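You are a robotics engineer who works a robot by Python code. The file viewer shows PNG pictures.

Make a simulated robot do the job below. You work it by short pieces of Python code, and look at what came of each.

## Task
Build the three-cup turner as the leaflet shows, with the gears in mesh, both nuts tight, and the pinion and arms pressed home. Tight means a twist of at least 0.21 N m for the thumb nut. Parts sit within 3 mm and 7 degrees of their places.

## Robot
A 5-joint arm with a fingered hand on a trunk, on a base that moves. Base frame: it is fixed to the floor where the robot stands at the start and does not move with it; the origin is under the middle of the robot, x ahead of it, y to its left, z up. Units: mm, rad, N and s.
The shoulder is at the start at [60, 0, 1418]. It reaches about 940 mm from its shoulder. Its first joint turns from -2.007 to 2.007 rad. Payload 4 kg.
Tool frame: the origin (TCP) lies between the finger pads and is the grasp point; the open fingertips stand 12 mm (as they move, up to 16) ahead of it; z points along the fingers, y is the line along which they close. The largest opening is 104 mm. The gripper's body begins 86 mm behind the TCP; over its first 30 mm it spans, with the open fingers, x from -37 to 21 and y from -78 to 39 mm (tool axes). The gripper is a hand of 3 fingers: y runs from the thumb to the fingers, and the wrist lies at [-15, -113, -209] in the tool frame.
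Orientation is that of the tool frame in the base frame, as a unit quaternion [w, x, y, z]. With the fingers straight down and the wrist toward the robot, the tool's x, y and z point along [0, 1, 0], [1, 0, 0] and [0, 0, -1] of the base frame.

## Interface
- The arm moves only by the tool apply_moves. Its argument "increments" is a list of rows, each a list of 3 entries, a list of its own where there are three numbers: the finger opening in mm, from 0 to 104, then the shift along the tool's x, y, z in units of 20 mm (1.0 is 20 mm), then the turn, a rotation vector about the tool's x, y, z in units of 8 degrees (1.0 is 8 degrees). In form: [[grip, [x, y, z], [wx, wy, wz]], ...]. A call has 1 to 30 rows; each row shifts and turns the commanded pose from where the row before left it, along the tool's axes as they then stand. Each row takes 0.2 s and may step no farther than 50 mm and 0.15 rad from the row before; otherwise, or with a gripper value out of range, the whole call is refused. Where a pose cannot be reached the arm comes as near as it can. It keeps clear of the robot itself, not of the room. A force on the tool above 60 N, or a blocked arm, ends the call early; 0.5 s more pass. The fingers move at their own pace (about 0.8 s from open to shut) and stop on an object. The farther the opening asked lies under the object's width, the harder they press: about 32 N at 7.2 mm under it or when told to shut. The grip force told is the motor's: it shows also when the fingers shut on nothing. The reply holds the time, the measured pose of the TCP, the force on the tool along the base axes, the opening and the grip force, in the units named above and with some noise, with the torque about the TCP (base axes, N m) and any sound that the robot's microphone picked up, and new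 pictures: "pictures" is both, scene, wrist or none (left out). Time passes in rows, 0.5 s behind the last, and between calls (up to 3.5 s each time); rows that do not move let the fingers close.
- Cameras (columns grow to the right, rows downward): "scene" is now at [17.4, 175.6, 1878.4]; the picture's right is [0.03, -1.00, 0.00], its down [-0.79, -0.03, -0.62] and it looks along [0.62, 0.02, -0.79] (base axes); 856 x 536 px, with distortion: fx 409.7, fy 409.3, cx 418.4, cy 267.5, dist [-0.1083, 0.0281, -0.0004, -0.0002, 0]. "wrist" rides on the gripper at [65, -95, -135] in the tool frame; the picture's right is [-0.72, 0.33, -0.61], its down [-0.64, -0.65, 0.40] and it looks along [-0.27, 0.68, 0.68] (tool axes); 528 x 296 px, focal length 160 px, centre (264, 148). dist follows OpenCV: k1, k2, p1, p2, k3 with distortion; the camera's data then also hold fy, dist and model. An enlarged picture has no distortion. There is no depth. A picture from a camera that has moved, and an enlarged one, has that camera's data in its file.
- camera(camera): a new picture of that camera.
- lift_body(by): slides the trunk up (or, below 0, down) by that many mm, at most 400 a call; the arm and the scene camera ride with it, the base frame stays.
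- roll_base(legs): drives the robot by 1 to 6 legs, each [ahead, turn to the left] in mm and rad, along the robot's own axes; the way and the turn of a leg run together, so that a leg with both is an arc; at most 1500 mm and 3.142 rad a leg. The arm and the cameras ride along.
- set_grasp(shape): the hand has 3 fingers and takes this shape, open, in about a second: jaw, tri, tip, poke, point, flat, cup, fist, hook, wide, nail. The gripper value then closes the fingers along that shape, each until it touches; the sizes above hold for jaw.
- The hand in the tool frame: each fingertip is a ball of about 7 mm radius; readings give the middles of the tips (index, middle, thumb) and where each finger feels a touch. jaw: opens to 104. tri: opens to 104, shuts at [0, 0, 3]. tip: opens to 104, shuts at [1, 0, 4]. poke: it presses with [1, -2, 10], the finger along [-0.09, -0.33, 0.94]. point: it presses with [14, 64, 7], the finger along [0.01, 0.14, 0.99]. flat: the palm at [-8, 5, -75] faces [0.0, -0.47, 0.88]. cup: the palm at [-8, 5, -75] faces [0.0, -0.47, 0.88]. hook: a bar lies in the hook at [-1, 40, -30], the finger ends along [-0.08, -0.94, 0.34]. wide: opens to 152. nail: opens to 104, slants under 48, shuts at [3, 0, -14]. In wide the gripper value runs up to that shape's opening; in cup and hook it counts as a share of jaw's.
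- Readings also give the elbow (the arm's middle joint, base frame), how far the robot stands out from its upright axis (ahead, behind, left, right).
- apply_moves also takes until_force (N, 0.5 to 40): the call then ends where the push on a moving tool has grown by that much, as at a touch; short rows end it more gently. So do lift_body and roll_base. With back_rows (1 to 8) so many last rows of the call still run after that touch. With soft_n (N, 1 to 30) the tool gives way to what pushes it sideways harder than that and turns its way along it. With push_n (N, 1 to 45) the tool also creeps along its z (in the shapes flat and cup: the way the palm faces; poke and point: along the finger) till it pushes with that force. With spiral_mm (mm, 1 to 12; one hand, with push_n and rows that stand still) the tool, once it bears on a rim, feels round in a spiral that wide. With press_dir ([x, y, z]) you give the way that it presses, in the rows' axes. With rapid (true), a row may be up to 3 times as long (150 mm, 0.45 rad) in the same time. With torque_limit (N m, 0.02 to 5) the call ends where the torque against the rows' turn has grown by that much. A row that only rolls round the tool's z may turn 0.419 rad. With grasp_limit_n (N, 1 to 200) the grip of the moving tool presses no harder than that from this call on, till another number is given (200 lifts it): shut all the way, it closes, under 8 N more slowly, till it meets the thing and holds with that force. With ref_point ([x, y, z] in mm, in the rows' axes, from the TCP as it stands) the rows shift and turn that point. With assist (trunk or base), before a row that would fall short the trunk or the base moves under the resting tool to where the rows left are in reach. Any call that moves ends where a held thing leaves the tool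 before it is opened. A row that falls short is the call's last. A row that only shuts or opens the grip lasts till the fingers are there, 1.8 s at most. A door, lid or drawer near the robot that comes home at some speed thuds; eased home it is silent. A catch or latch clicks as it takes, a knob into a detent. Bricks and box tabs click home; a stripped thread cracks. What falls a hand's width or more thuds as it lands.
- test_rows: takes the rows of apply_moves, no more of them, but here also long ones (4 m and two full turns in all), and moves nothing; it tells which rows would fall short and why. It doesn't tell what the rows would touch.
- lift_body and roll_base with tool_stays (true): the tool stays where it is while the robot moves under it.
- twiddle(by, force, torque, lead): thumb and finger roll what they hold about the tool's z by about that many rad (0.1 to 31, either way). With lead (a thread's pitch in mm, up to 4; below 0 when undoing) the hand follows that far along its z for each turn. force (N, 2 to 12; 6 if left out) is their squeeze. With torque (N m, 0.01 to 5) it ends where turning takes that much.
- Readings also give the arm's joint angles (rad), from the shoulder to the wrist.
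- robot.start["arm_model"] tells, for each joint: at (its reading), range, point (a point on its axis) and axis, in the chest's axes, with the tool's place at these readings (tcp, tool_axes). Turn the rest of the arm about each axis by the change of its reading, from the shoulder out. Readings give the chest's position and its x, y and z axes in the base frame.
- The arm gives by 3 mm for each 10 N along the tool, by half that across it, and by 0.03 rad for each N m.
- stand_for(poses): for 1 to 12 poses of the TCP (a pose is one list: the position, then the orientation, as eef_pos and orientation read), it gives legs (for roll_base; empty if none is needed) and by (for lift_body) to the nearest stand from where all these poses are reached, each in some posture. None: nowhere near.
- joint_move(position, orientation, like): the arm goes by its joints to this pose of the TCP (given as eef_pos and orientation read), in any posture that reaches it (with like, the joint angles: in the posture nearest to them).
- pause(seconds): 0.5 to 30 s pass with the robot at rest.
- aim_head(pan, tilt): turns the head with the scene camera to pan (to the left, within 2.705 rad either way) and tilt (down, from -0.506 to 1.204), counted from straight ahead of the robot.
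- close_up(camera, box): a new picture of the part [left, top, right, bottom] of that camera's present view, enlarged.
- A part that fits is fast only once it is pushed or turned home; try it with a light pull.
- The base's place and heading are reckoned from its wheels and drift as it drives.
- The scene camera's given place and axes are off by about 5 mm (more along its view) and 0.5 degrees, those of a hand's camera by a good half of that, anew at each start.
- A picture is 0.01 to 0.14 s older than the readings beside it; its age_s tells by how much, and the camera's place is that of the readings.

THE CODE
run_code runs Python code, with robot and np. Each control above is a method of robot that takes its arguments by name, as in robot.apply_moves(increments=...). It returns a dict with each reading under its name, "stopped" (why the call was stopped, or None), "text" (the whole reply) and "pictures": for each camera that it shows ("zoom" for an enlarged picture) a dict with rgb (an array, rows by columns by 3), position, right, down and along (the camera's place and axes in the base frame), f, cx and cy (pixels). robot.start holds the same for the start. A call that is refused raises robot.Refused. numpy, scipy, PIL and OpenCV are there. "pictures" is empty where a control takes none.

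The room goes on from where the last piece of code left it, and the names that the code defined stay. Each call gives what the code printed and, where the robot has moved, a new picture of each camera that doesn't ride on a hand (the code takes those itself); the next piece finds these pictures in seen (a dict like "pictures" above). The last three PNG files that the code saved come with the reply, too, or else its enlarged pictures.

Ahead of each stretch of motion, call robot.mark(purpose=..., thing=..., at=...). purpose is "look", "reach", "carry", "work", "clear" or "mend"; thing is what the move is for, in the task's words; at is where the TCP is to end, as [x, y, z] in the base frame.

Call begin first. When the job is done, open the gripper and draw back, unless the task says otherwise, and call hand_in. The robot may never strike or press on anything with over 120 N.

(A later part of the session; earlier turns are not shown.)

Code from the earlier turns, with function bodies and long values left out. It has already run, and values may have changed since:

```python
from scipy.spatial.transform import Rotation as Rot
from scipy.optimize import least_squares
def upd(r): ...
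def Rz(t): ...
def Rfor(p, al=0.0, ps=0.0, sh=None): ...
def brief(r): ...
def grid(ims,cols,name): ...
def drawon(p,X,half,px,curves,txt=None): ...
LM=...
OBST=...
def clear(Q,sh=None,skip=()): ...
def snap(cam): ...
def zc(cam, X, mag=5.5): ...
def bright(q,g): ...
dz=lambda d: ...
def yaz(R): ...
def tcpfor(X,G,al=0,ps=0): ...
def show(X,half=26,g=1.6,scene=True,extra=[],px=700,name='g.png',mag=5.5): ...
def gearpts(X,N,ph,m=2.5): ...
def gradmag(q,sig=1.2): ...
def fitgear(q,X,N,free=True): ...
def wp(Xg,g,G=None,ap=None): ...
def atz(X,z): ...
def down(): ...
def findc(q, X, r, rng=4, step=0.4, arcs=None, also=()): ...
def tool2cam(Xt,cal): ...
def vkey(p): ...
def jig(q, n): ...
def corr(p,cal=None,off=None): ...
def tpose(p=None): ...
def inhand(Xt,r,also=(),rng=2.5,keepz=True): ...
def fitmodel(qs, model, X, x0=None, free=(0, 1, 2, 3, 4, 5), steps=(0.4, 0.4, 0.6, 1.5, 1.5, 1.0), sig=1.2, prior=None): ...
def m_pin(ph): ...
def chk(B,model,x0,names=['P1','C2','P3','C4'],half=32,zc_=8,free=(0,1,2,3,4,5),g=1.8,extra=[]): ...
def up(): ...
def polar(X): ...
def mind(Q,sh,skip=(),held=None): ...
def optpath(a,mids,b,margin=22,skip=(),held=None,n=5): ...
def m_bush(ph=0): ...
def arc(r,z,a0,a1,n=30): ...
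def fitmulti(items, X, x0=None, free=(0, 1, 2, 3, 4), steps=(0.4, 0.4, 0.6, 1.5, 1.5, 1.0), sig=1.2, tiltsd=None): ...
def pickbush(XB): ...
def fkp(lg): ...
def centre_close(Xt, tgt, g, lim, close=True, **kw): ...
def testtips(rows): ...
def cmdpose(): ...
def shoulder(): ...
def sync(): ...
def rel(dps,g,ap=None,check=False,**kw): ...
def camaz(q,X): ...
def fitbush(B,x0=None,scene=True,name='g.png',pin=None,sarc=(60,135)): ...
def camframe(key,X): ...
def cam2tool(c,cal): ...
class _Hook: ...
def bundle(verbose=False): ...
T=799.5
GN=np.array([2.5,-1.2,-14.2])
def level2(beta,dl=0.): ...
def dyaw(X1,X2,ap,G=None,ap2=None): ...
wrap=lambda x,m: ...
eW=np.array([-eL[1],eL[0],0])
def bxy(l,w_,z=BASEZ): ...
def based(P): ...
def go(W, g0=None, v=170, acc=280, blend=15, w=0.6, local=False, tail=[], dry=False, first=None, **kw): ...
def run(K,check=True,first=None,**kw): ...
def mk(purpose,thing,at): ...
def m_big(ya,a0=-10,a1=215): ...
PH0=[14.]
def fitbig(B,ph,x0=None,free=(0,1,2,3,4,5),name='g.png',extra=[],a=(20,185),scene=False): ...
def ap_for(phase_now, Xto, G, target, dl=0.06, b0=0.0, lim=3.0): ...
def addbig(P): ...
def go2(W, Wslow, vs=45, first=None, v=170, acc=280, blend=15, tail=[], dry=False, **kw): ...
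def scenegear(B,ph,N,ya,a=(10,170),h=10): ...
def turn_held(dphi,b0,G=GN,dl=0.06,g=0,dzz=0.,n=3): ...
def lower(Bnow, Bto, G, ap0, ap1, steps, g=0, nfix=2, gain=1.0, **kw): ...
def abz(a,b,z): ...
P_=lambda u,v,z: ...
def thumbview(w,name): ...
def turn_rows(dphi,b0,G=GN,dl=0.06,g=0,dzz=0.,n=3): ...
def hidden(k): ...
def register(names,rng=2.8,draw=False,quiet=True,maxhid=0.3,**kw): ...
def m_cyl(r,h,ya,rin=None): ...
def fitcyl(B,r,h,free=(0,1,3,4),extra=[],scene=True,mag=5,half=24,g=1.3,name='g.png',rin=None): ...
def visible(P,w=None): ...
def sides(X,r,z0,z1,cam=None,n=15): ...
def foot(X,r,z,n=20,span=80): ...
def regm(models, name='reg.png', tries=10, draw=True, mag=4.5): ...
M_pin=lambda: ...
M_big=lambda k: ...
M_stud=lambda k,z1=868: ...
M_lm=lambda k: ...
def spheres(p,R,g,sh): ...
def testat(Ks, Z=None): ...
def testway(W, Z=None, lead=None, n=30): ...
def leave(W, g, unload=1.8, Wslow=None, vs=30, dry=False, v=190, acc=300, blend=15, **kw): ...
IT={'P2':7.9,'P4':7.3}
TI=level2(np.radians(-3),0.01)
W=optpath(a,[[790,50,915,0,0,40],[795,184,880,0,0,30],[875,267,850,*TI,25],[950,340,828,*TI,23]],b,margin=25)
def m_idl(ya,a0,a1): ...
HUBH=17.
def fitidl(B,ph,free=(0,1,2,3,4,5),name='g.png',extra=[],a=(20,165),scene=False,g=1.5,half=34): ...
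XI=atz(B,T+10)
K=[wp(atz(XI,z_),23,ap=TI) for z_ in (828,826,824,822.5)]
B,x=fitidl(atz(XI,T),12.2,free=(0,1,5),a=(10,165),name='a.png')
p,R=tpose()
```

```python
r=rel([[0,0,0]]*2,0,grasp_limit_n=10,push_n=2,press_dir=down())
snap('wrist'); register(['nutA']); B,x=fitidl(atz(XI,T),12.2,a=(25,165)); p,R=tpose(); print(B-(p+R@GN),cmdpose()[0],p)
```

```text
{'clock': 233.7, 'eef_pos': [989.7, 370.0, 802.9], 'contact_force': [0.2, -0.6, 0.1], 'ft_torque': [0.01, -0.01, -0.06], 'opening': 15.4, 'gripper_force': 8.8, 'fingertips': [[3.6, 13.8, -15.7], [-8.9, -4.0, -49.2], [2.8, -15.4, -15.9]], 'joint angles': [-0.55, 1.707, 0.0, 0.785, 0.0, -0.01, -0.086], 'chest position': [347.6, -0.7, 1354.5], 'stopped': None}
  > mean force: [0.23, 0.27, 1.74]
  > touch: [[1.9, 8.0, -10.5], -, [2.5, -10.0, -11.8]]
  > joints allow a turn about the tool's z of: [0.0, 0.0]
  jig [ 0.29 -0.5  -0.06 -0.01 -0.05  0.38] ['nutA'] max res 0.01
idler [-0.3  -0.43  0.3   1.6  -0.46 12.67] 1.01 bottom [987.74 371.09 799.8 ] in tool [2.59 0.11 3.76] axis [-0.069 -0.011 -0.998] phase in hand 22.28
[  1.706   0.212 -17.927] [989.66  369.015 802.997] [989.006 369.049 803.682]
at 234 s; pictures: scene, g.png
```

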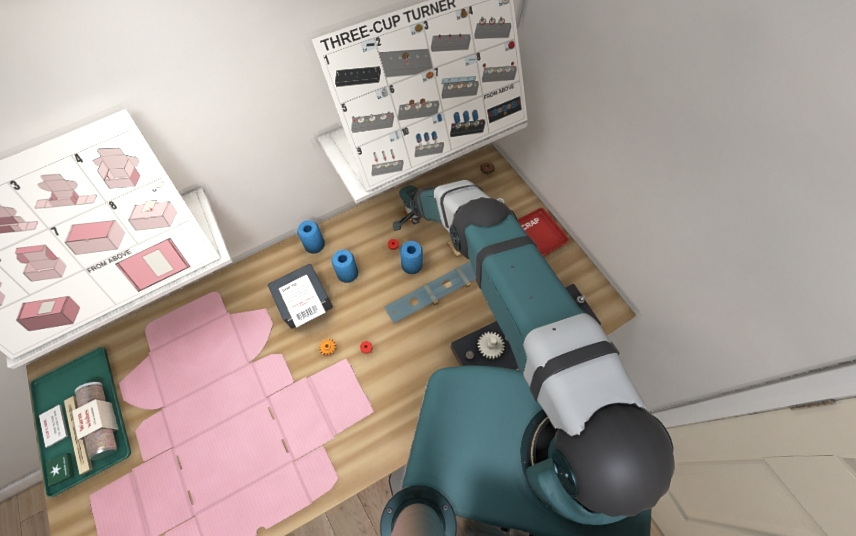

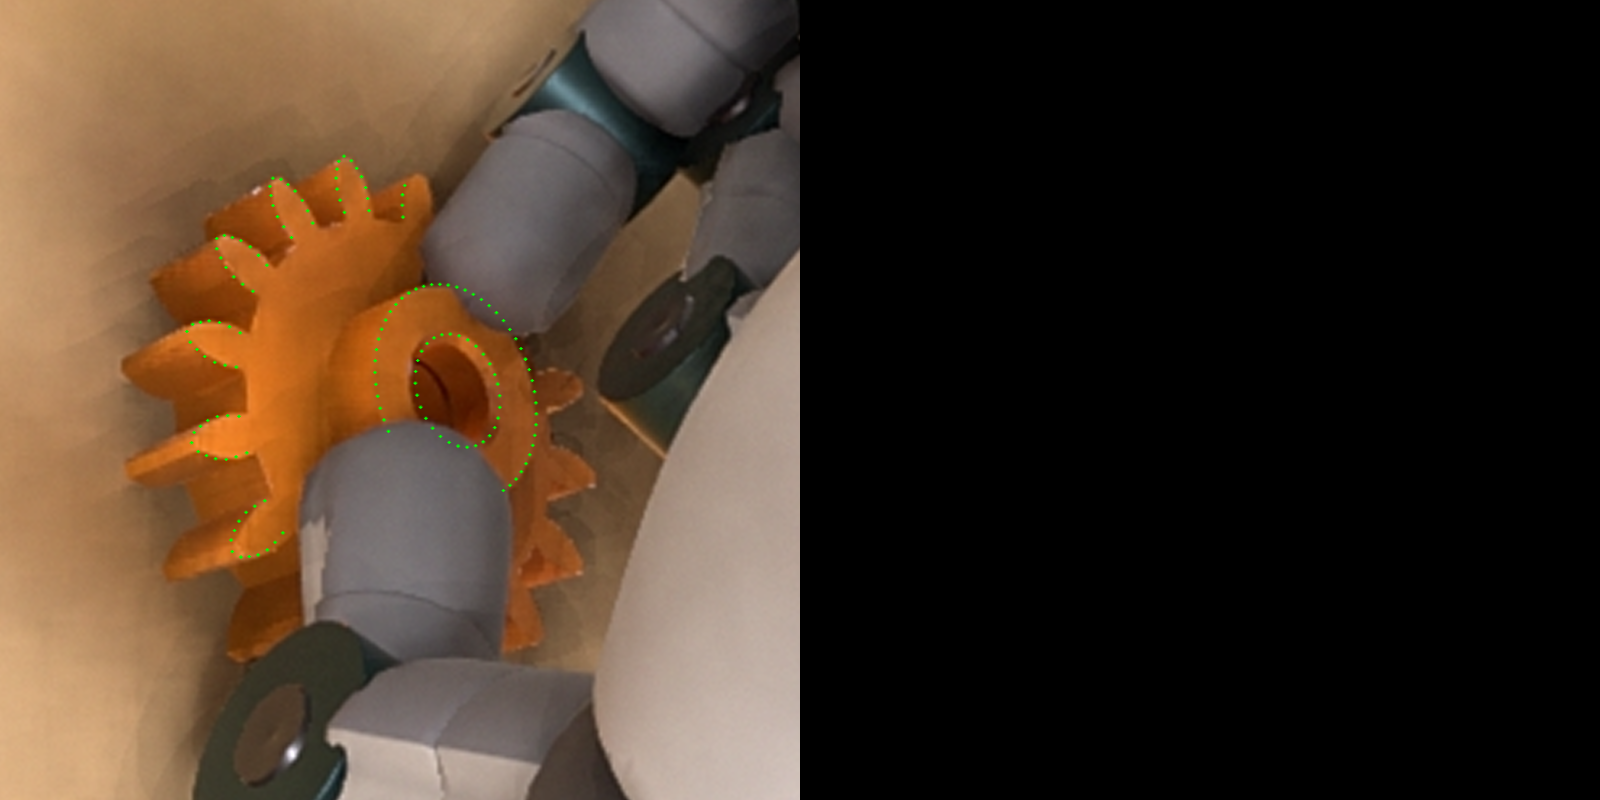

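```python
GB=R.T@(B-p); H=atz(LM['P2']-0.3*eW,870)
mk('carry','idler gear',wp(atz(H,849.3),0,G=GB,ap=TI))
r=rel([[0,0,2.5],[0,0,3.5],[0,0,0],[0,0,0]],0)
snap('wrist'); p,R=tpose(); B,x=fitidl(p+R@GB,12.6,a=(25,165))
```

```text
{'clock': 234.7, 'eef_pos': [988.3, 369.1, 809.3], 'contact_force': [0.7, -0.1, 0.2], 'ft_torque': [-0.01, 0.01, 0.0], 'opening': 12.6, 'gripper_force': 10.0, 'fingertips': [[2.5, 13.3, -12.1], [-9.4, -3.4, -57.9], [2.8, -15.4, -15.9]], 'joint angles': [-0.55, 1.682, 0.0, 0.822, 0.0, -0.021, -0.086], 'chest position': [347.6, -0.7, 1354.5], 'stopped': None}
  > mean force: [-0.01, -0.34, -0.3]
  > touch: [[1.4, 7.6, -8.3], -, [2.8, -8.9, -10.8]]
  > joints allow a turn about the tool's z of: [0.0, 0.0]
   seen [988.3  369.35 809.33] fk [989.35 369.09 808.48] cmd [989.66 369.01 809.  ] tilt [ 1.7 -1.6 -0.9]
idler [ 0.03  0.76 -1.67  3.11  0.18  8.77] 0.93 bottom [987.08 372.15 803.77] in tool [3.28 0.55 5.4 ] axis [-0.098 -0.017 -0.995] phase in hand 18.46
at 235 s; pictures: scene, g.png
```

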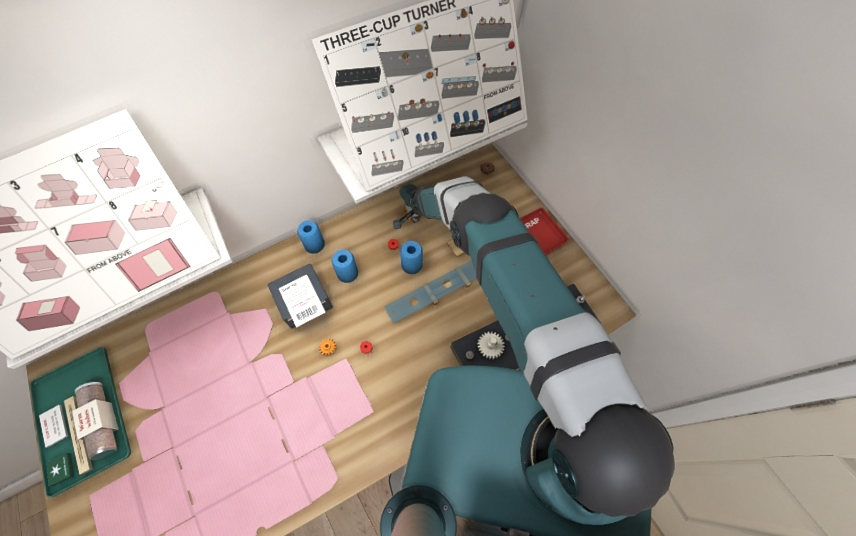

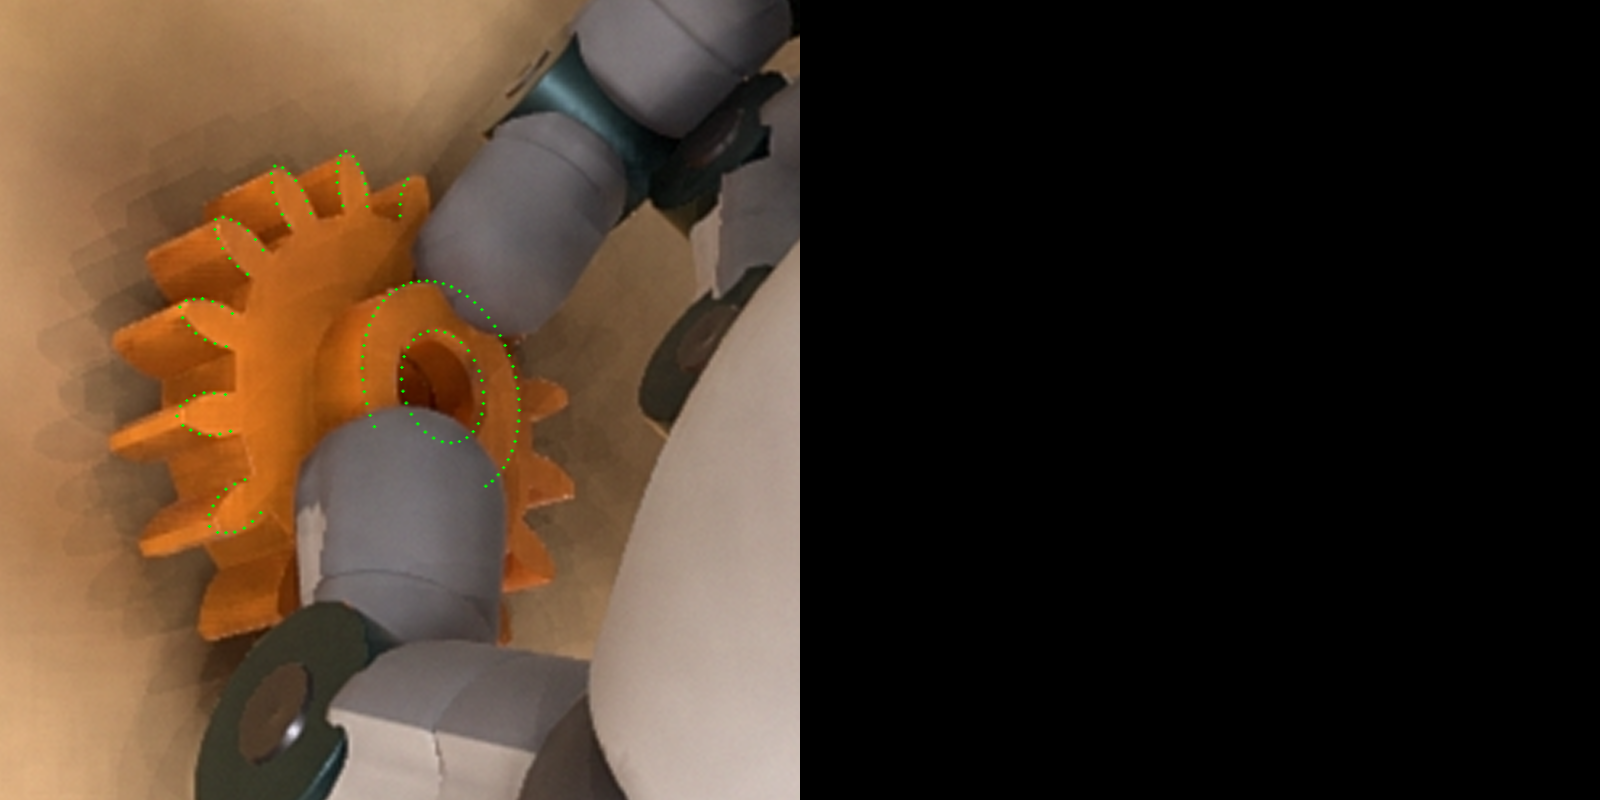

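```python
GB=R.T@(B-p); r=upd(robot.pause(seconds=2)); brief(r)
snap('wrist'); p,R=tpose(); B,x=fitidl(p+R@GB,8.8,a=(25,165))
```

```text
{'clock': 236.7, 'eef_pos': [988.3, 369.1, 809.2], 'contact_force': [0.2, -0.6, 0.6], 'ft_torque': [-0.02, 0.0, -0.02], 'opening': 12.6, 'gripper_force': 9.8, 'fingertips': [[2.5, 13.3, -12.1], [-9.4, -3.4, -57.9], [2.8, -15.4, -15.9]], 'joint angles': [-0.55, 1.682, 0.0, 0.82, 0.0, -0.021, -0.086], 'chest position': [347.6, -0.7, 1354.5], 'stopped': None}
  > mean force: [-0.03, -0.08, -0.02]
  > touch: [[2.1, 7.7, -9.7], -, [3.4, -9.0, -11.0]]
idler [-0.13  0.    0.07  3.26  0.48  8.91] 0.96 bottom [986.93 372.16 803.73] in tool [3.36 0.45 5.33] axis [-0.103 -0.014 -0.995] phase in hand 18.59
at 237 s; pictures: scene, g.png
```

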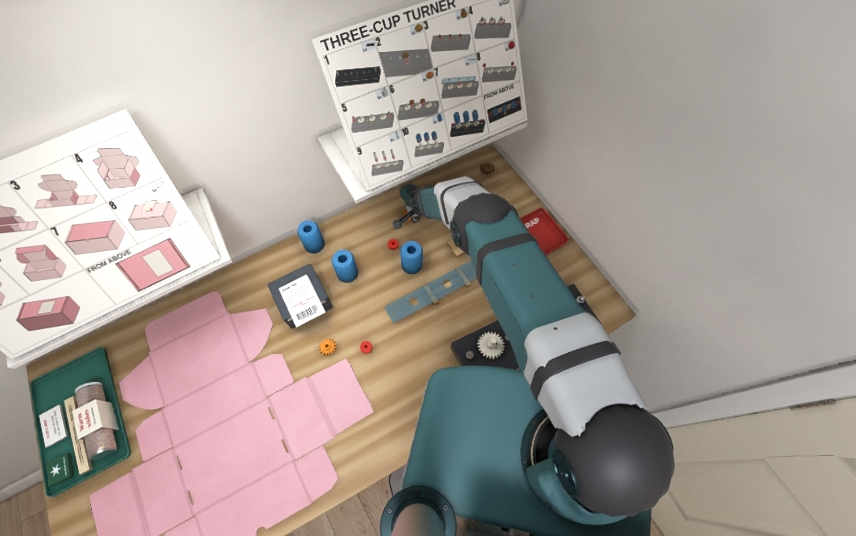

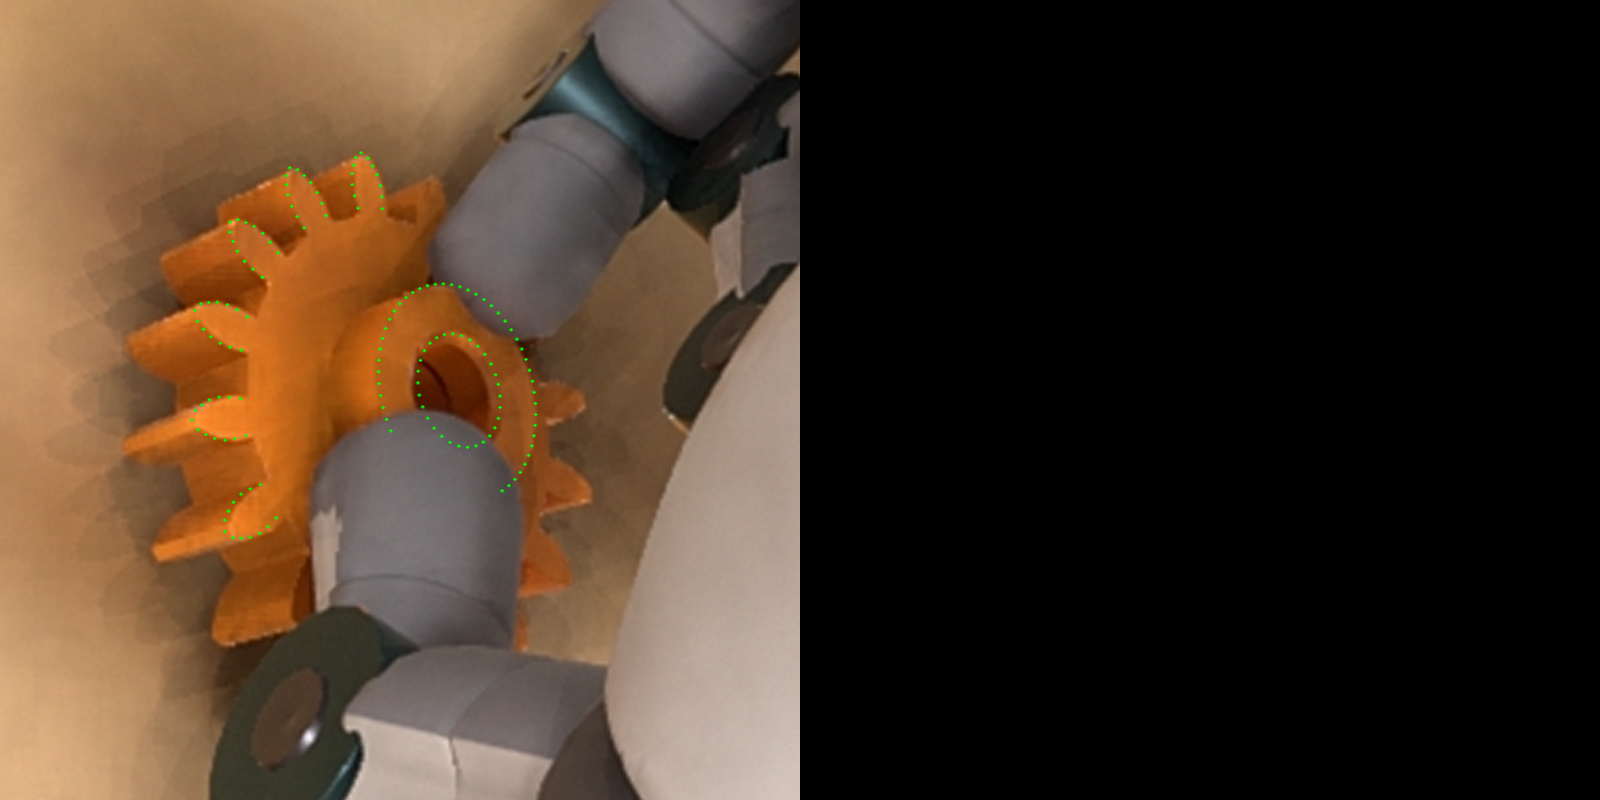

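```python
GB=R.T@(B-p); apx=ap_for(8.85,H,GB,(IT['P2'],22.5),dl=-0.005,b0=-4,lim=2)
HG=[list(GB+[15*np.cos(a),15*np.sin(a),-5])+[8] for a in np.radians(range(0,360,45))]
pc,Rc=sync(); a=list(pc+[-2,-2,8])+list(TI)+[0]; b=wp(H+[4,2,12],0,G=GB,ap=apx)
W=optpath(a,[[940,325,840,*TI,0],[860,255,865,*apx,0],[790,150,888,*apx,0],[720,65,893,*apx,0]],b,margin=22,held=HG); W=[a]+W
print(np.round(W))
Q=go2(W,wp(H,0,G=GB,ap=apx),vs=25,dry=True,v=170,acc=240); print({k:v for k,v in zip(OBST,mind(Q[1:],shoulder(),held=HG).min(0).round(0)) if v<50})
```

```text
lean -3.65 phase left -0.02
min clearance 17.8
[[988. 368. 817.   0.  -0.   0.]
 [911. 297. 860.   0.  -0.   0.]
 [843. 226. 894.  -0.  -0.   0.]
 [791. 159. 912.  -0.  -0.   0.]
 [743.  99. 911.  -0.  -0.   0.]
 [682.  45. 888.  -0.  -0.   0.]]
21 ({'shelf': (24.9, 0, 36), 'leaflet': (42.3, 0, 36), 'arm1': (21.9, 7, 14), 'foam3': (27.1, 4, 23), 'table': (43.8, 0, 15), 'base': (34.7, 20, 15), 'gP3': (24.9, 20, 0), 'gP1': (24.6, 20, 15)}, 306, 662)
every row is in reach
{'shelf': np.float64(29.0), 'leaflet': np.float64(45.0), 'arm1': np.float64(22.0), 'foam3': np.float64(24.0), 'table': np.float64(37.0), 'pinion': np.float64(31.0), 'base': np.float64(20.0), 'gP3': np.float64(9.0), 'gP1': np.float64(7.0)}
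at 237 s; pictures: scene
```

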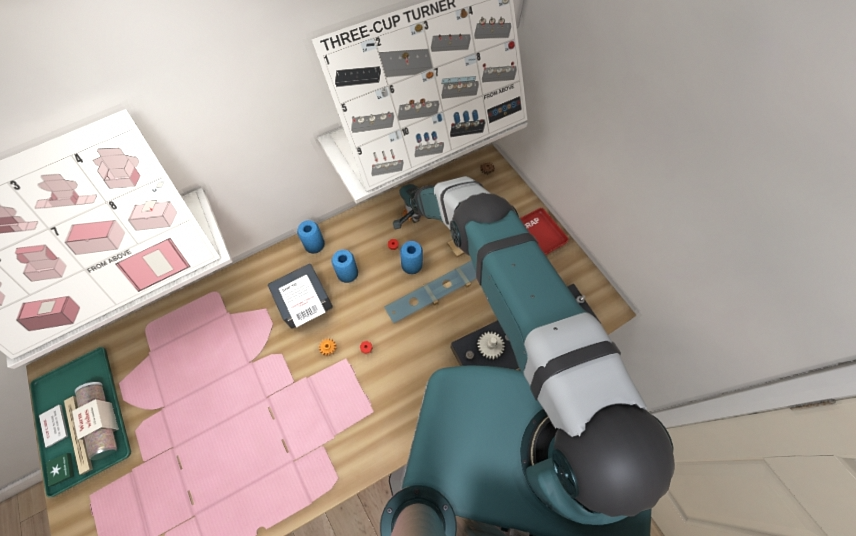

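```python
r=go2(W,wp(H,0,G=GB,ap=apx),vs=25,v=170,acc=240); TL=apx
snap('wrist'); regm([M_big('P1'),M_lm('P0'),M_pin(),M_big('P3')])
p,R=tpose(); B,x=fitidl(p+R@GB,7.9,a=(25,165),scene=True,g=1.2); print(B-LM['P2'],p,cmdpose()[0])
```

```text
21 ({'shelf': (24.9, 0, 36), 'leaflet': (42.3, 0, 36), 'arm1': (21.9, 7, 14), 'foam3': (27.1, 4, 23), 'table': (43.8, 0, 15), 'base': (34.7, 20, 15), 'gP3': (24.9, 20, 0), 'gP1': (24.6, 20, 15)}, 306, 662)
{'clock': 241.2, 'eef_pos': [677.9, 41.9, 876.1], 'contact_force': [0.0, -0.1, -0.2], 'ft_torque': [0.03, -0.01, -0.02], 'opening': 11.0, 'gripper_force': 9.6, 'fingertips': [[3.7, 12.5, -14.4], [-9.4, -3.4, -57.9], [2.5, -15.2, -13.5]], 'joint angles': [-0.119, 1.342, 0.0, 2.421, 0.0, -1.265, -0.11], 'chest position': [347.5, -0.8, 1354.5], 'stopped': None}
  > touch: [[0.3, 6.9, -6.7], -, [3.9, -11.5, -6.9]]
  > joints allow a turn about the tool's z of: [0.0, 0.0]
   seen [678.6   42.35 874.39] fk [679.02  42.37 874.7 ] cmd [678.21  43.44 875.53] tilt [-3.5  0.3  0.3]
  jig [-0.9  -0.32  0.29 -0.03  3.42 -3.29] [1.02 0.98 1.48 0.38]
idler [ 1.37  0.44 -2.67  3.67 -9.28  3.63] 0.85 bottom [678.7   45.54 866.54] in tool [3.68 1.9  7.97] axis [-0.095 -0.18  -0.979] phase in hand 14.45
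[ 0.47  -1.122  3.17 ] [677.557  42.096 874.751] [678.263  42.809 875.214]
at 241 s; pictures: scene, reg.png, g.png
```

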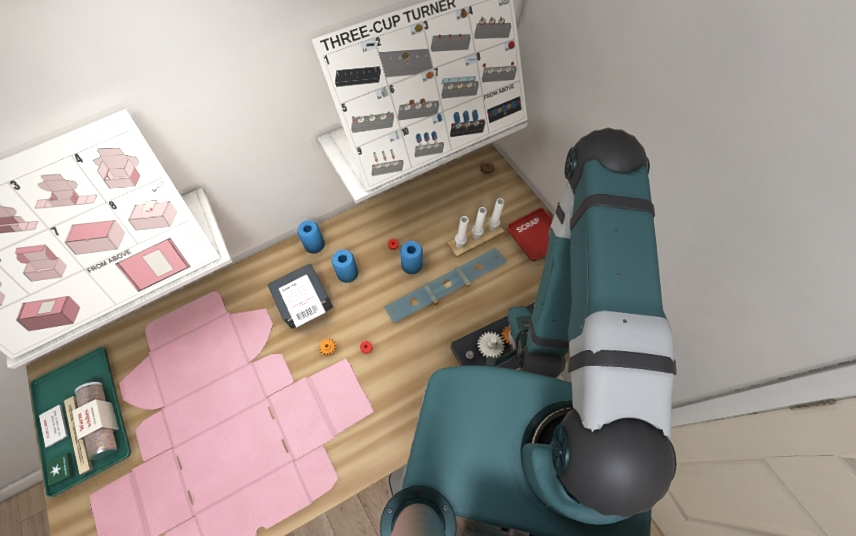

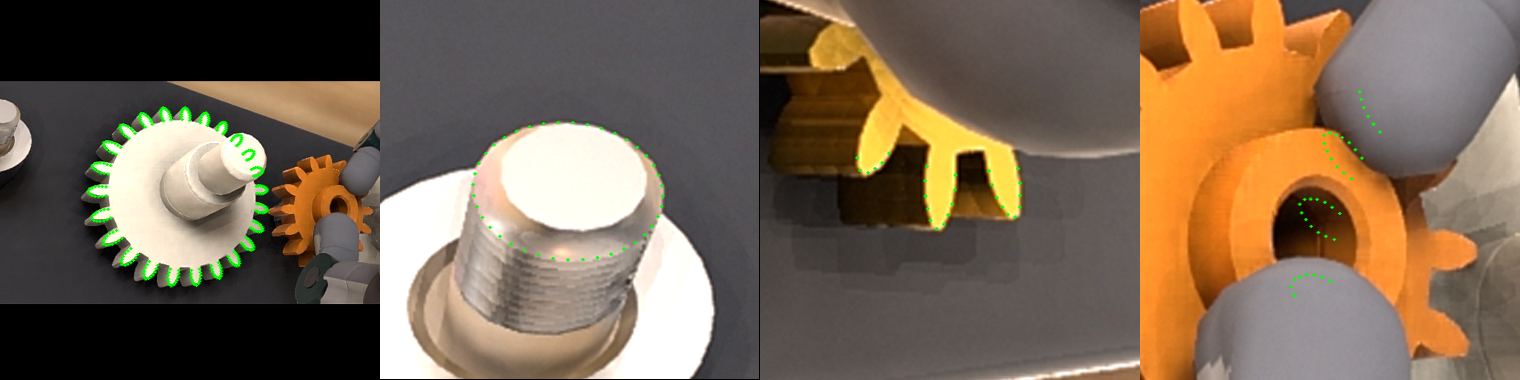

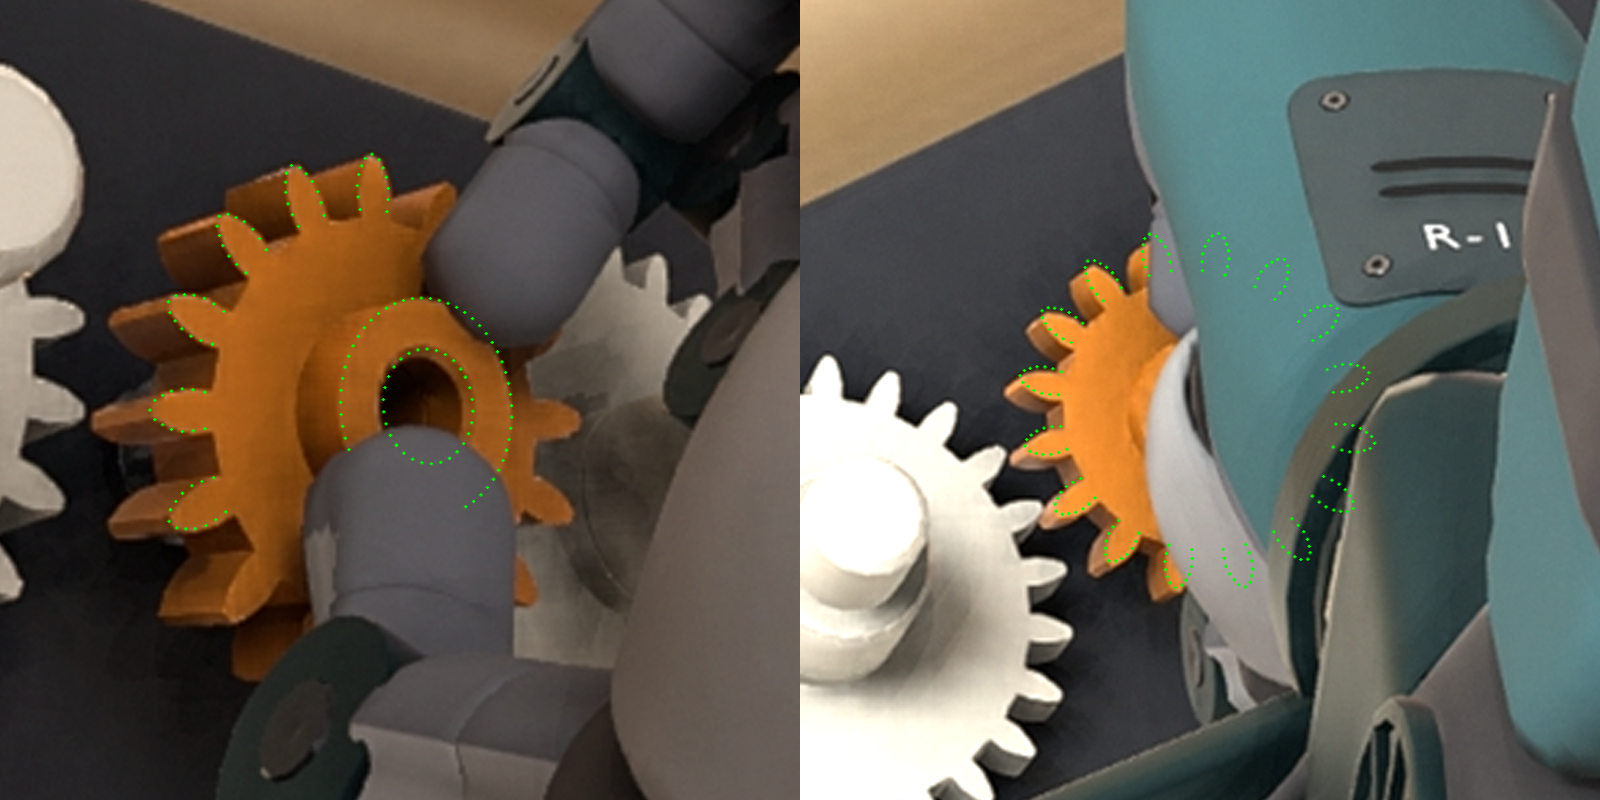

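```python
def fitidl2(B,x0,a=(15,165),sa=(25,165),name='g.png',extra=[]):
    p,R=tpose(); ya=yaz(R); PH0[0]=x0[5]; q=corr(zc('wrist',B+dz(10),3.8)); snap('scene'); qs=corr(zc('scene',B+dz(10),7))
    G0=gearpts([0,0,10.],16,x0[5]); k=(np.degrees(np.arctan2(G0[:,1],G0[:,0]))-ya-sa[0])%360<sa[1]-sa[0]
    mw=lambda ph:m_idl(ya,*a)(ph)[:-30]
    x,P,s=fitmulti([(q,mw),(qs,lambda ph:gearpts([0,0,10.],16,ph)[k])],B,x0,free=(0,1,2,3,4,5),steps=(0.3,0.3,0.4,0.8,0.8,0.8),tiltsd=20)
    Bn=B+x[:3]; M=Rot.from_rotvec(np.radians([x[3],x[4],0])).as_matrix(); print('idler',x.round(2),round(s,2),'bottom',Bn.round(2),'in tool',(R.T@(Bn-p)).round(2),'axis',(R.T@M[:,2]).round(3))
    grid([drawon(bright(v,1.2),B+dz(10),34,800,[(PP,(0,255,0))]+extra) for v,PP in zip((q,qs),P)],2,name); return Bn,x,R.T@M@Rz(np.radians(x[5]))
B,x,MH=fitidl2(B,np.r_[0,0,0,x[3:]]); GB=R.T@(B-p); print(B-LM['P2'])
def upright(MH,GB,X,target,pitch,wph=2.):
    def f(ap):
        M=Rfor(tcpfor(X,GB,*ap),*ap)@MH; return [np.degrees(M[0,2]),np.degrees(M[1,2]),wph*wrap(np.degrees(np.arctan2(M[1,0]-M[0,1],M[0,0]+M[1,1]))-target,pitch)]
    s=least_squares(f,list(TL)); print('pose',np.degrees(s.x).round(1),'left',np.round(s.fun,2)); return tuple(s.x)
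ap1=upright(MH,GB,H,IT['P2'],22.5); print(clear(np.array([wp(atz(H,z_),0,G=GB,ap=ap1) for z_ in (866,849.3)])))
```

```text
idler [-1.39  0.51  1.22  4.7  -8.32  3.63] 2.38 bottom [677.31  46.05 867.76] in tool [4.38 0.63 6.71] axis [-0.116 -0.167 -0.979]
[-0.918 -0.614  4.386]
pose [ -9.  -10.7] left [ 0.23 -1.65  0.38]
({'pinion': (38.7, 1, 15), 'base': (14.0, 1, 0), 'gP3': (7.9, 1, 0), 'gP1': (11.9, 1, 15)}, 324, 337)
at 241 s; pictures: g.png
```

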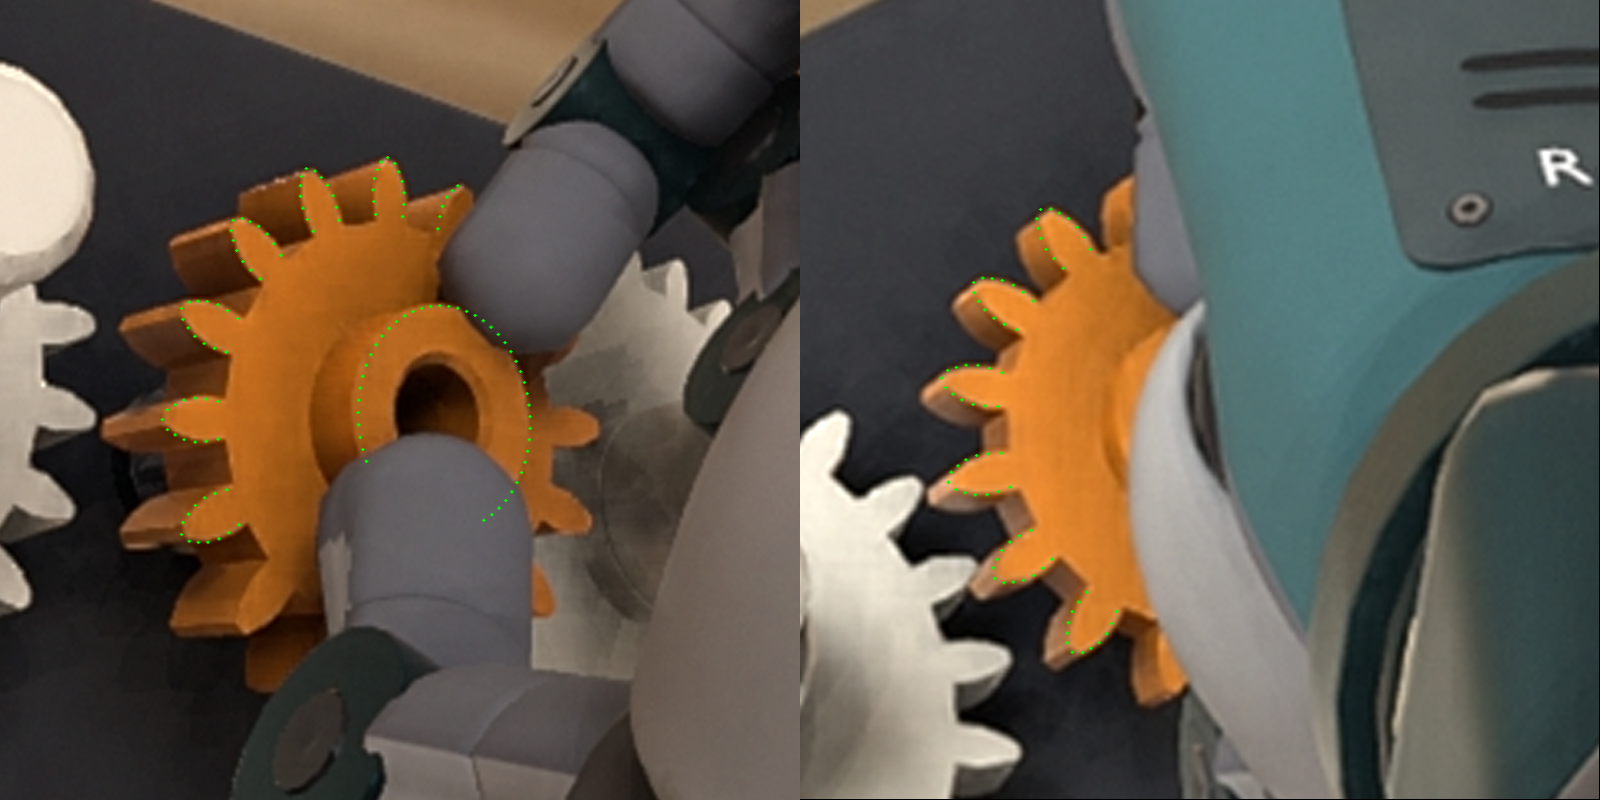

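```python
TGT=LM['P2']-0.3*eW
r=lower(B+[0.7,0.3,0],TGT,GB,TL,ap1,[0.1,0.1,0.1,0.1,0.1,0.1,0.0],nfix=6); TL=ap1
snap('wrist'); regm([M_big('P1'),M_lm('P0'),M_pin()],draw=False)
p,R=tpose(); B,x,MH=fitidl2(p+R@GB,np.r_[0,0,0,0,0,7.9]); GB=R.T@(B-p); print(B-TGT,p,cmdpose()[0])
```

```text
{'clock': 242.8, 'eef_pos': [679.1, 44.5, 873.9], 'contact_force': [-0.8, -0.3, -0.1], 'ft_torque': [0.01, -0.01, -0.01], 'opening': 11.0, 'gripper_force': 10.1, 'fingertips': [[3.7, 12.5, -14.4], [-9.4, -3.4, -57.9], [2.9, -15.1, -14.1]], 'joint angles': [-0.134, 1.239, 0.0, 2.395, 0.0, -0.984, -0.185], 'chest position': [347.6, -0.9, 1354.5], 'stopped': None}
  > touch: [[1.9, 7.0, -8.3], -, [1.7, -10.3, -7.2]]
  > joints allow a turn about the tool's z of: [0.0, 0.0]
   seen [678.19  43.02 875.  ] fk [680.34  43.8  874.39] cmd [679.59  43.44 874.71] tilt [ 0.8 -1.6  0. ]
  jig [ 0.88  0.59 -0.66  0.5   1.76 -1.31] [1.15 0.94 1.48]
idler [ 0.4  -0.15 -0.61  0.02  0.05  6.05] 2.53 bottom [677.84  46.98 866.68] in tool [4.18 1.06 7.28] axis [-0.087 -0.162 -0.983]
[-0.161  0.502  3.304] [679.008  43.645 874.359] [679.339  43.933 874.207]
at 243 s; pictures: scene, g.png
```

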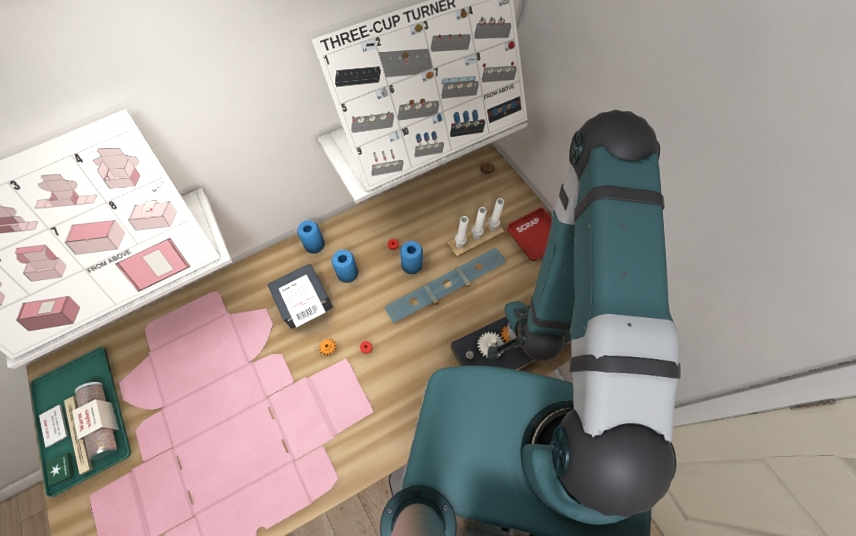

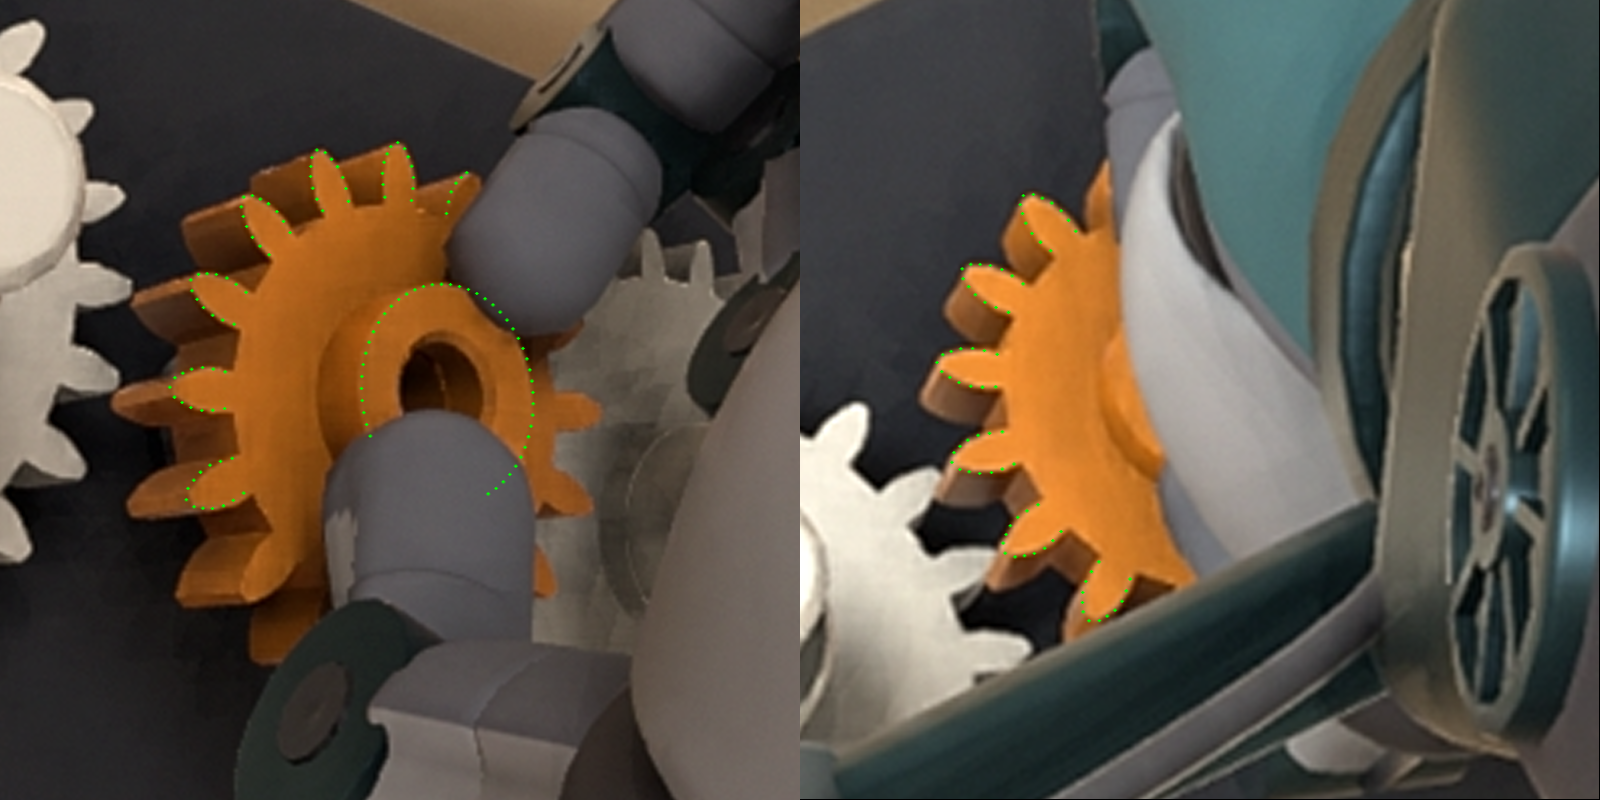

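```python
ap2=upright(MH,GB,H,IT['P2'],22.5,wph=3)
r=lower(B+[0.3,0.2,0],TGT,GB,TL,ap2,[1.0,1.2]+[1.4]*12,nfix=2,until_force=4); TL=ap2
snap('wrist'); regm([M_big('P1'),M_lm('P0'),M_pin()],draw=False)
p,R=tpose(); B,x,MH=fitidl2(p+R@GB,np.r_[0,0,0,0,0,7.9]); print(B-atz(TGT,849.3),p,cmdpose()[0])
```

```text
pose [ -9.  -12.4] left [-0.11  0.85 -0.13]
{'clock': 244.5, 'eef_pos': [679.9, 44.0, 871.0], 'contact_force': [1.7, 0.6, 1.4], 'ft_torque': [-0.02, -0.03, 0.03], 'opening': 10.7, 'gripper_force': 9.9, 'fingertips': [[3.7, 12.5, -14.4], [-9.4, -3.4, -57.9], [2.9, -15.1, -14.1]], 'joint angles': [-0.138, 1.257, 0.0, 2.382, 0.0, -0.99, -0.218], 'chest position': [347.7, -0.9, 1354.5], 'stopped': "stopped in row 6: the force on the tool changed by as much as was asked; the commanded pose now lies on the row's line, as far along as the tool got"}
  > touch: [[1.8, 7.1, -7.5], -, [2.1, -9.7, -7.8]]
  > joints allow a turn about the tool's z of: [0.0, 0.0]
  > stopped in row 6: the force on the tool changed by as much as was asked; the commanded pose now lies on the row's line, as far along as the tool got
   seen [679.24  43.97 870.19] fk [680.09  43.61 869.02] cmd [679.28  43.38 855.25] tilt [-0.8 -4.   2.6]
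  jig [-0.09 -0.28 -0.96  0.42  2.5  -2.28] [1.08 1.02 1.44]
idler [-0.56 -0.08  0.41 -1.22  1.26  7.07] 2.51 bottom [677.26  46.83 861.93] in tool [4.24 0.45 6.95] axis [-0.089 -0.136 -0.987]
[-0.743  0.353 12.629] [679.057  43.737 869.256] [679.153  43.301 869.237]
at 245 s; pictures: scene, g.png
```

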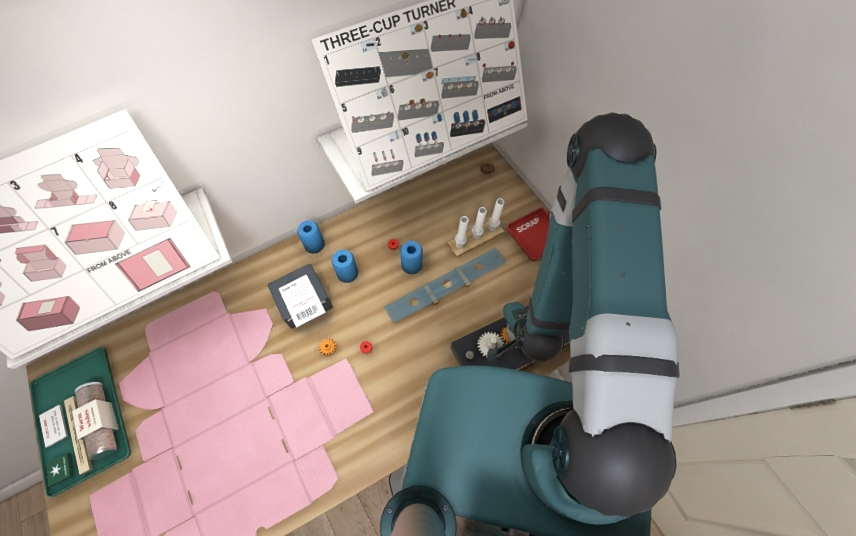

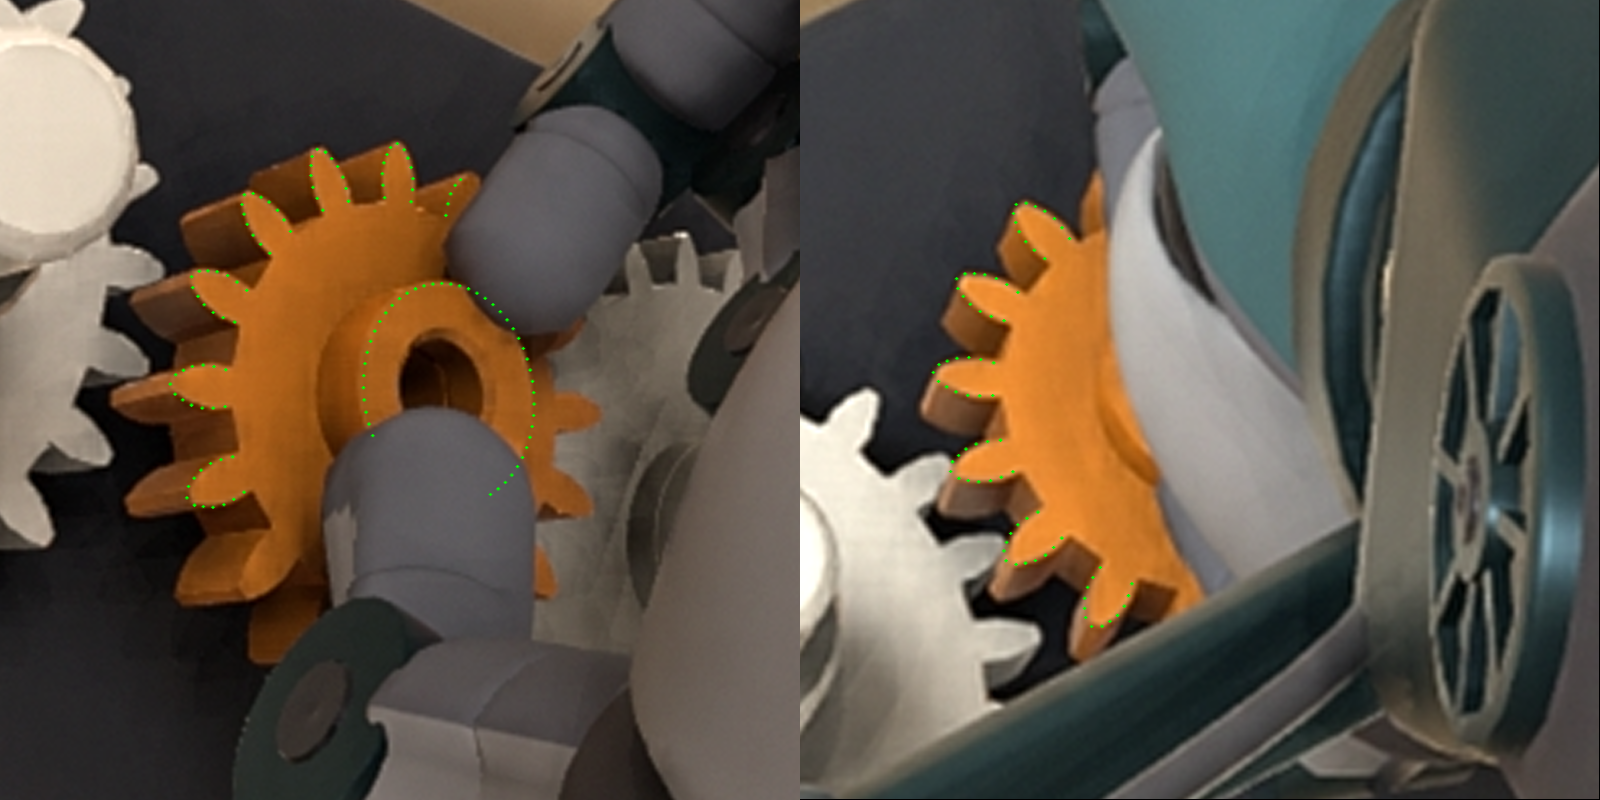

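```python
r=rel([[0.9,0.15,-0.6],[0,0,-1.2]]+[[0,0,-1.4]]*9,0,until_force=5)
snap('wrist'); regm([M_big('P1'),M_lm('P0'),M_pin()],draw=False)
p,R=tpose(); B,x,MH=fitidl2(p+R@GB,np.r_[0,0,0,0,0,7.9]); print(B-atz(TGT,849.3),p,cmdpose()[0])
```

```text
{'clock': 246.9, 'eef_pos': [679.8, 44.1, 855.6], 'contact_force': [3.3, 0.3, 4.0], 'ft_torque': [0.05, -0.02, -0.01], 'opening': 10.8, 'gripper_force': 10.2, 'fingertips': [[2.8, 13.5, -13.3], [-9.4, -3.4, -57.9], [1.4, -13.8, -15.1]], 'joint angles': [-0.136, 1.3, 0.0, 2.347, 0.0, -1.0, -0.218], 'chest position': [347.7, -0.8, 1354.6], 'stopped': None}
  > touch: [[2.3, 8.3, -8.1], -, [1.0, -9.6, -7.7]]
  > joints allow a turn about the tool's z of: [0.0, 0.0]
   seen [678.86  42.59 856.96] fk [680.66  43.2  855.94] cmd [680.05  43.45 854.84] tilt [ 1.4 -5.   0.6]
  jig [ 0.49  0.64 -0.85 -0.53  0.98 -1.27] [0.95 1.03 1.43]
idler [-0.32  0.42  0.42 -0.32  3.29  6.48] 2.59 bottom [677.77  46.85 848.82] in tool [4.63 0.83 6.84] axis [-0.115 -0.105 -0.988]
[-0.235  0.371 -0.478] [679.301  43.24  856.145] [679.678  43.247 854.732]
at 247 s; pictures: scene, g.png
```

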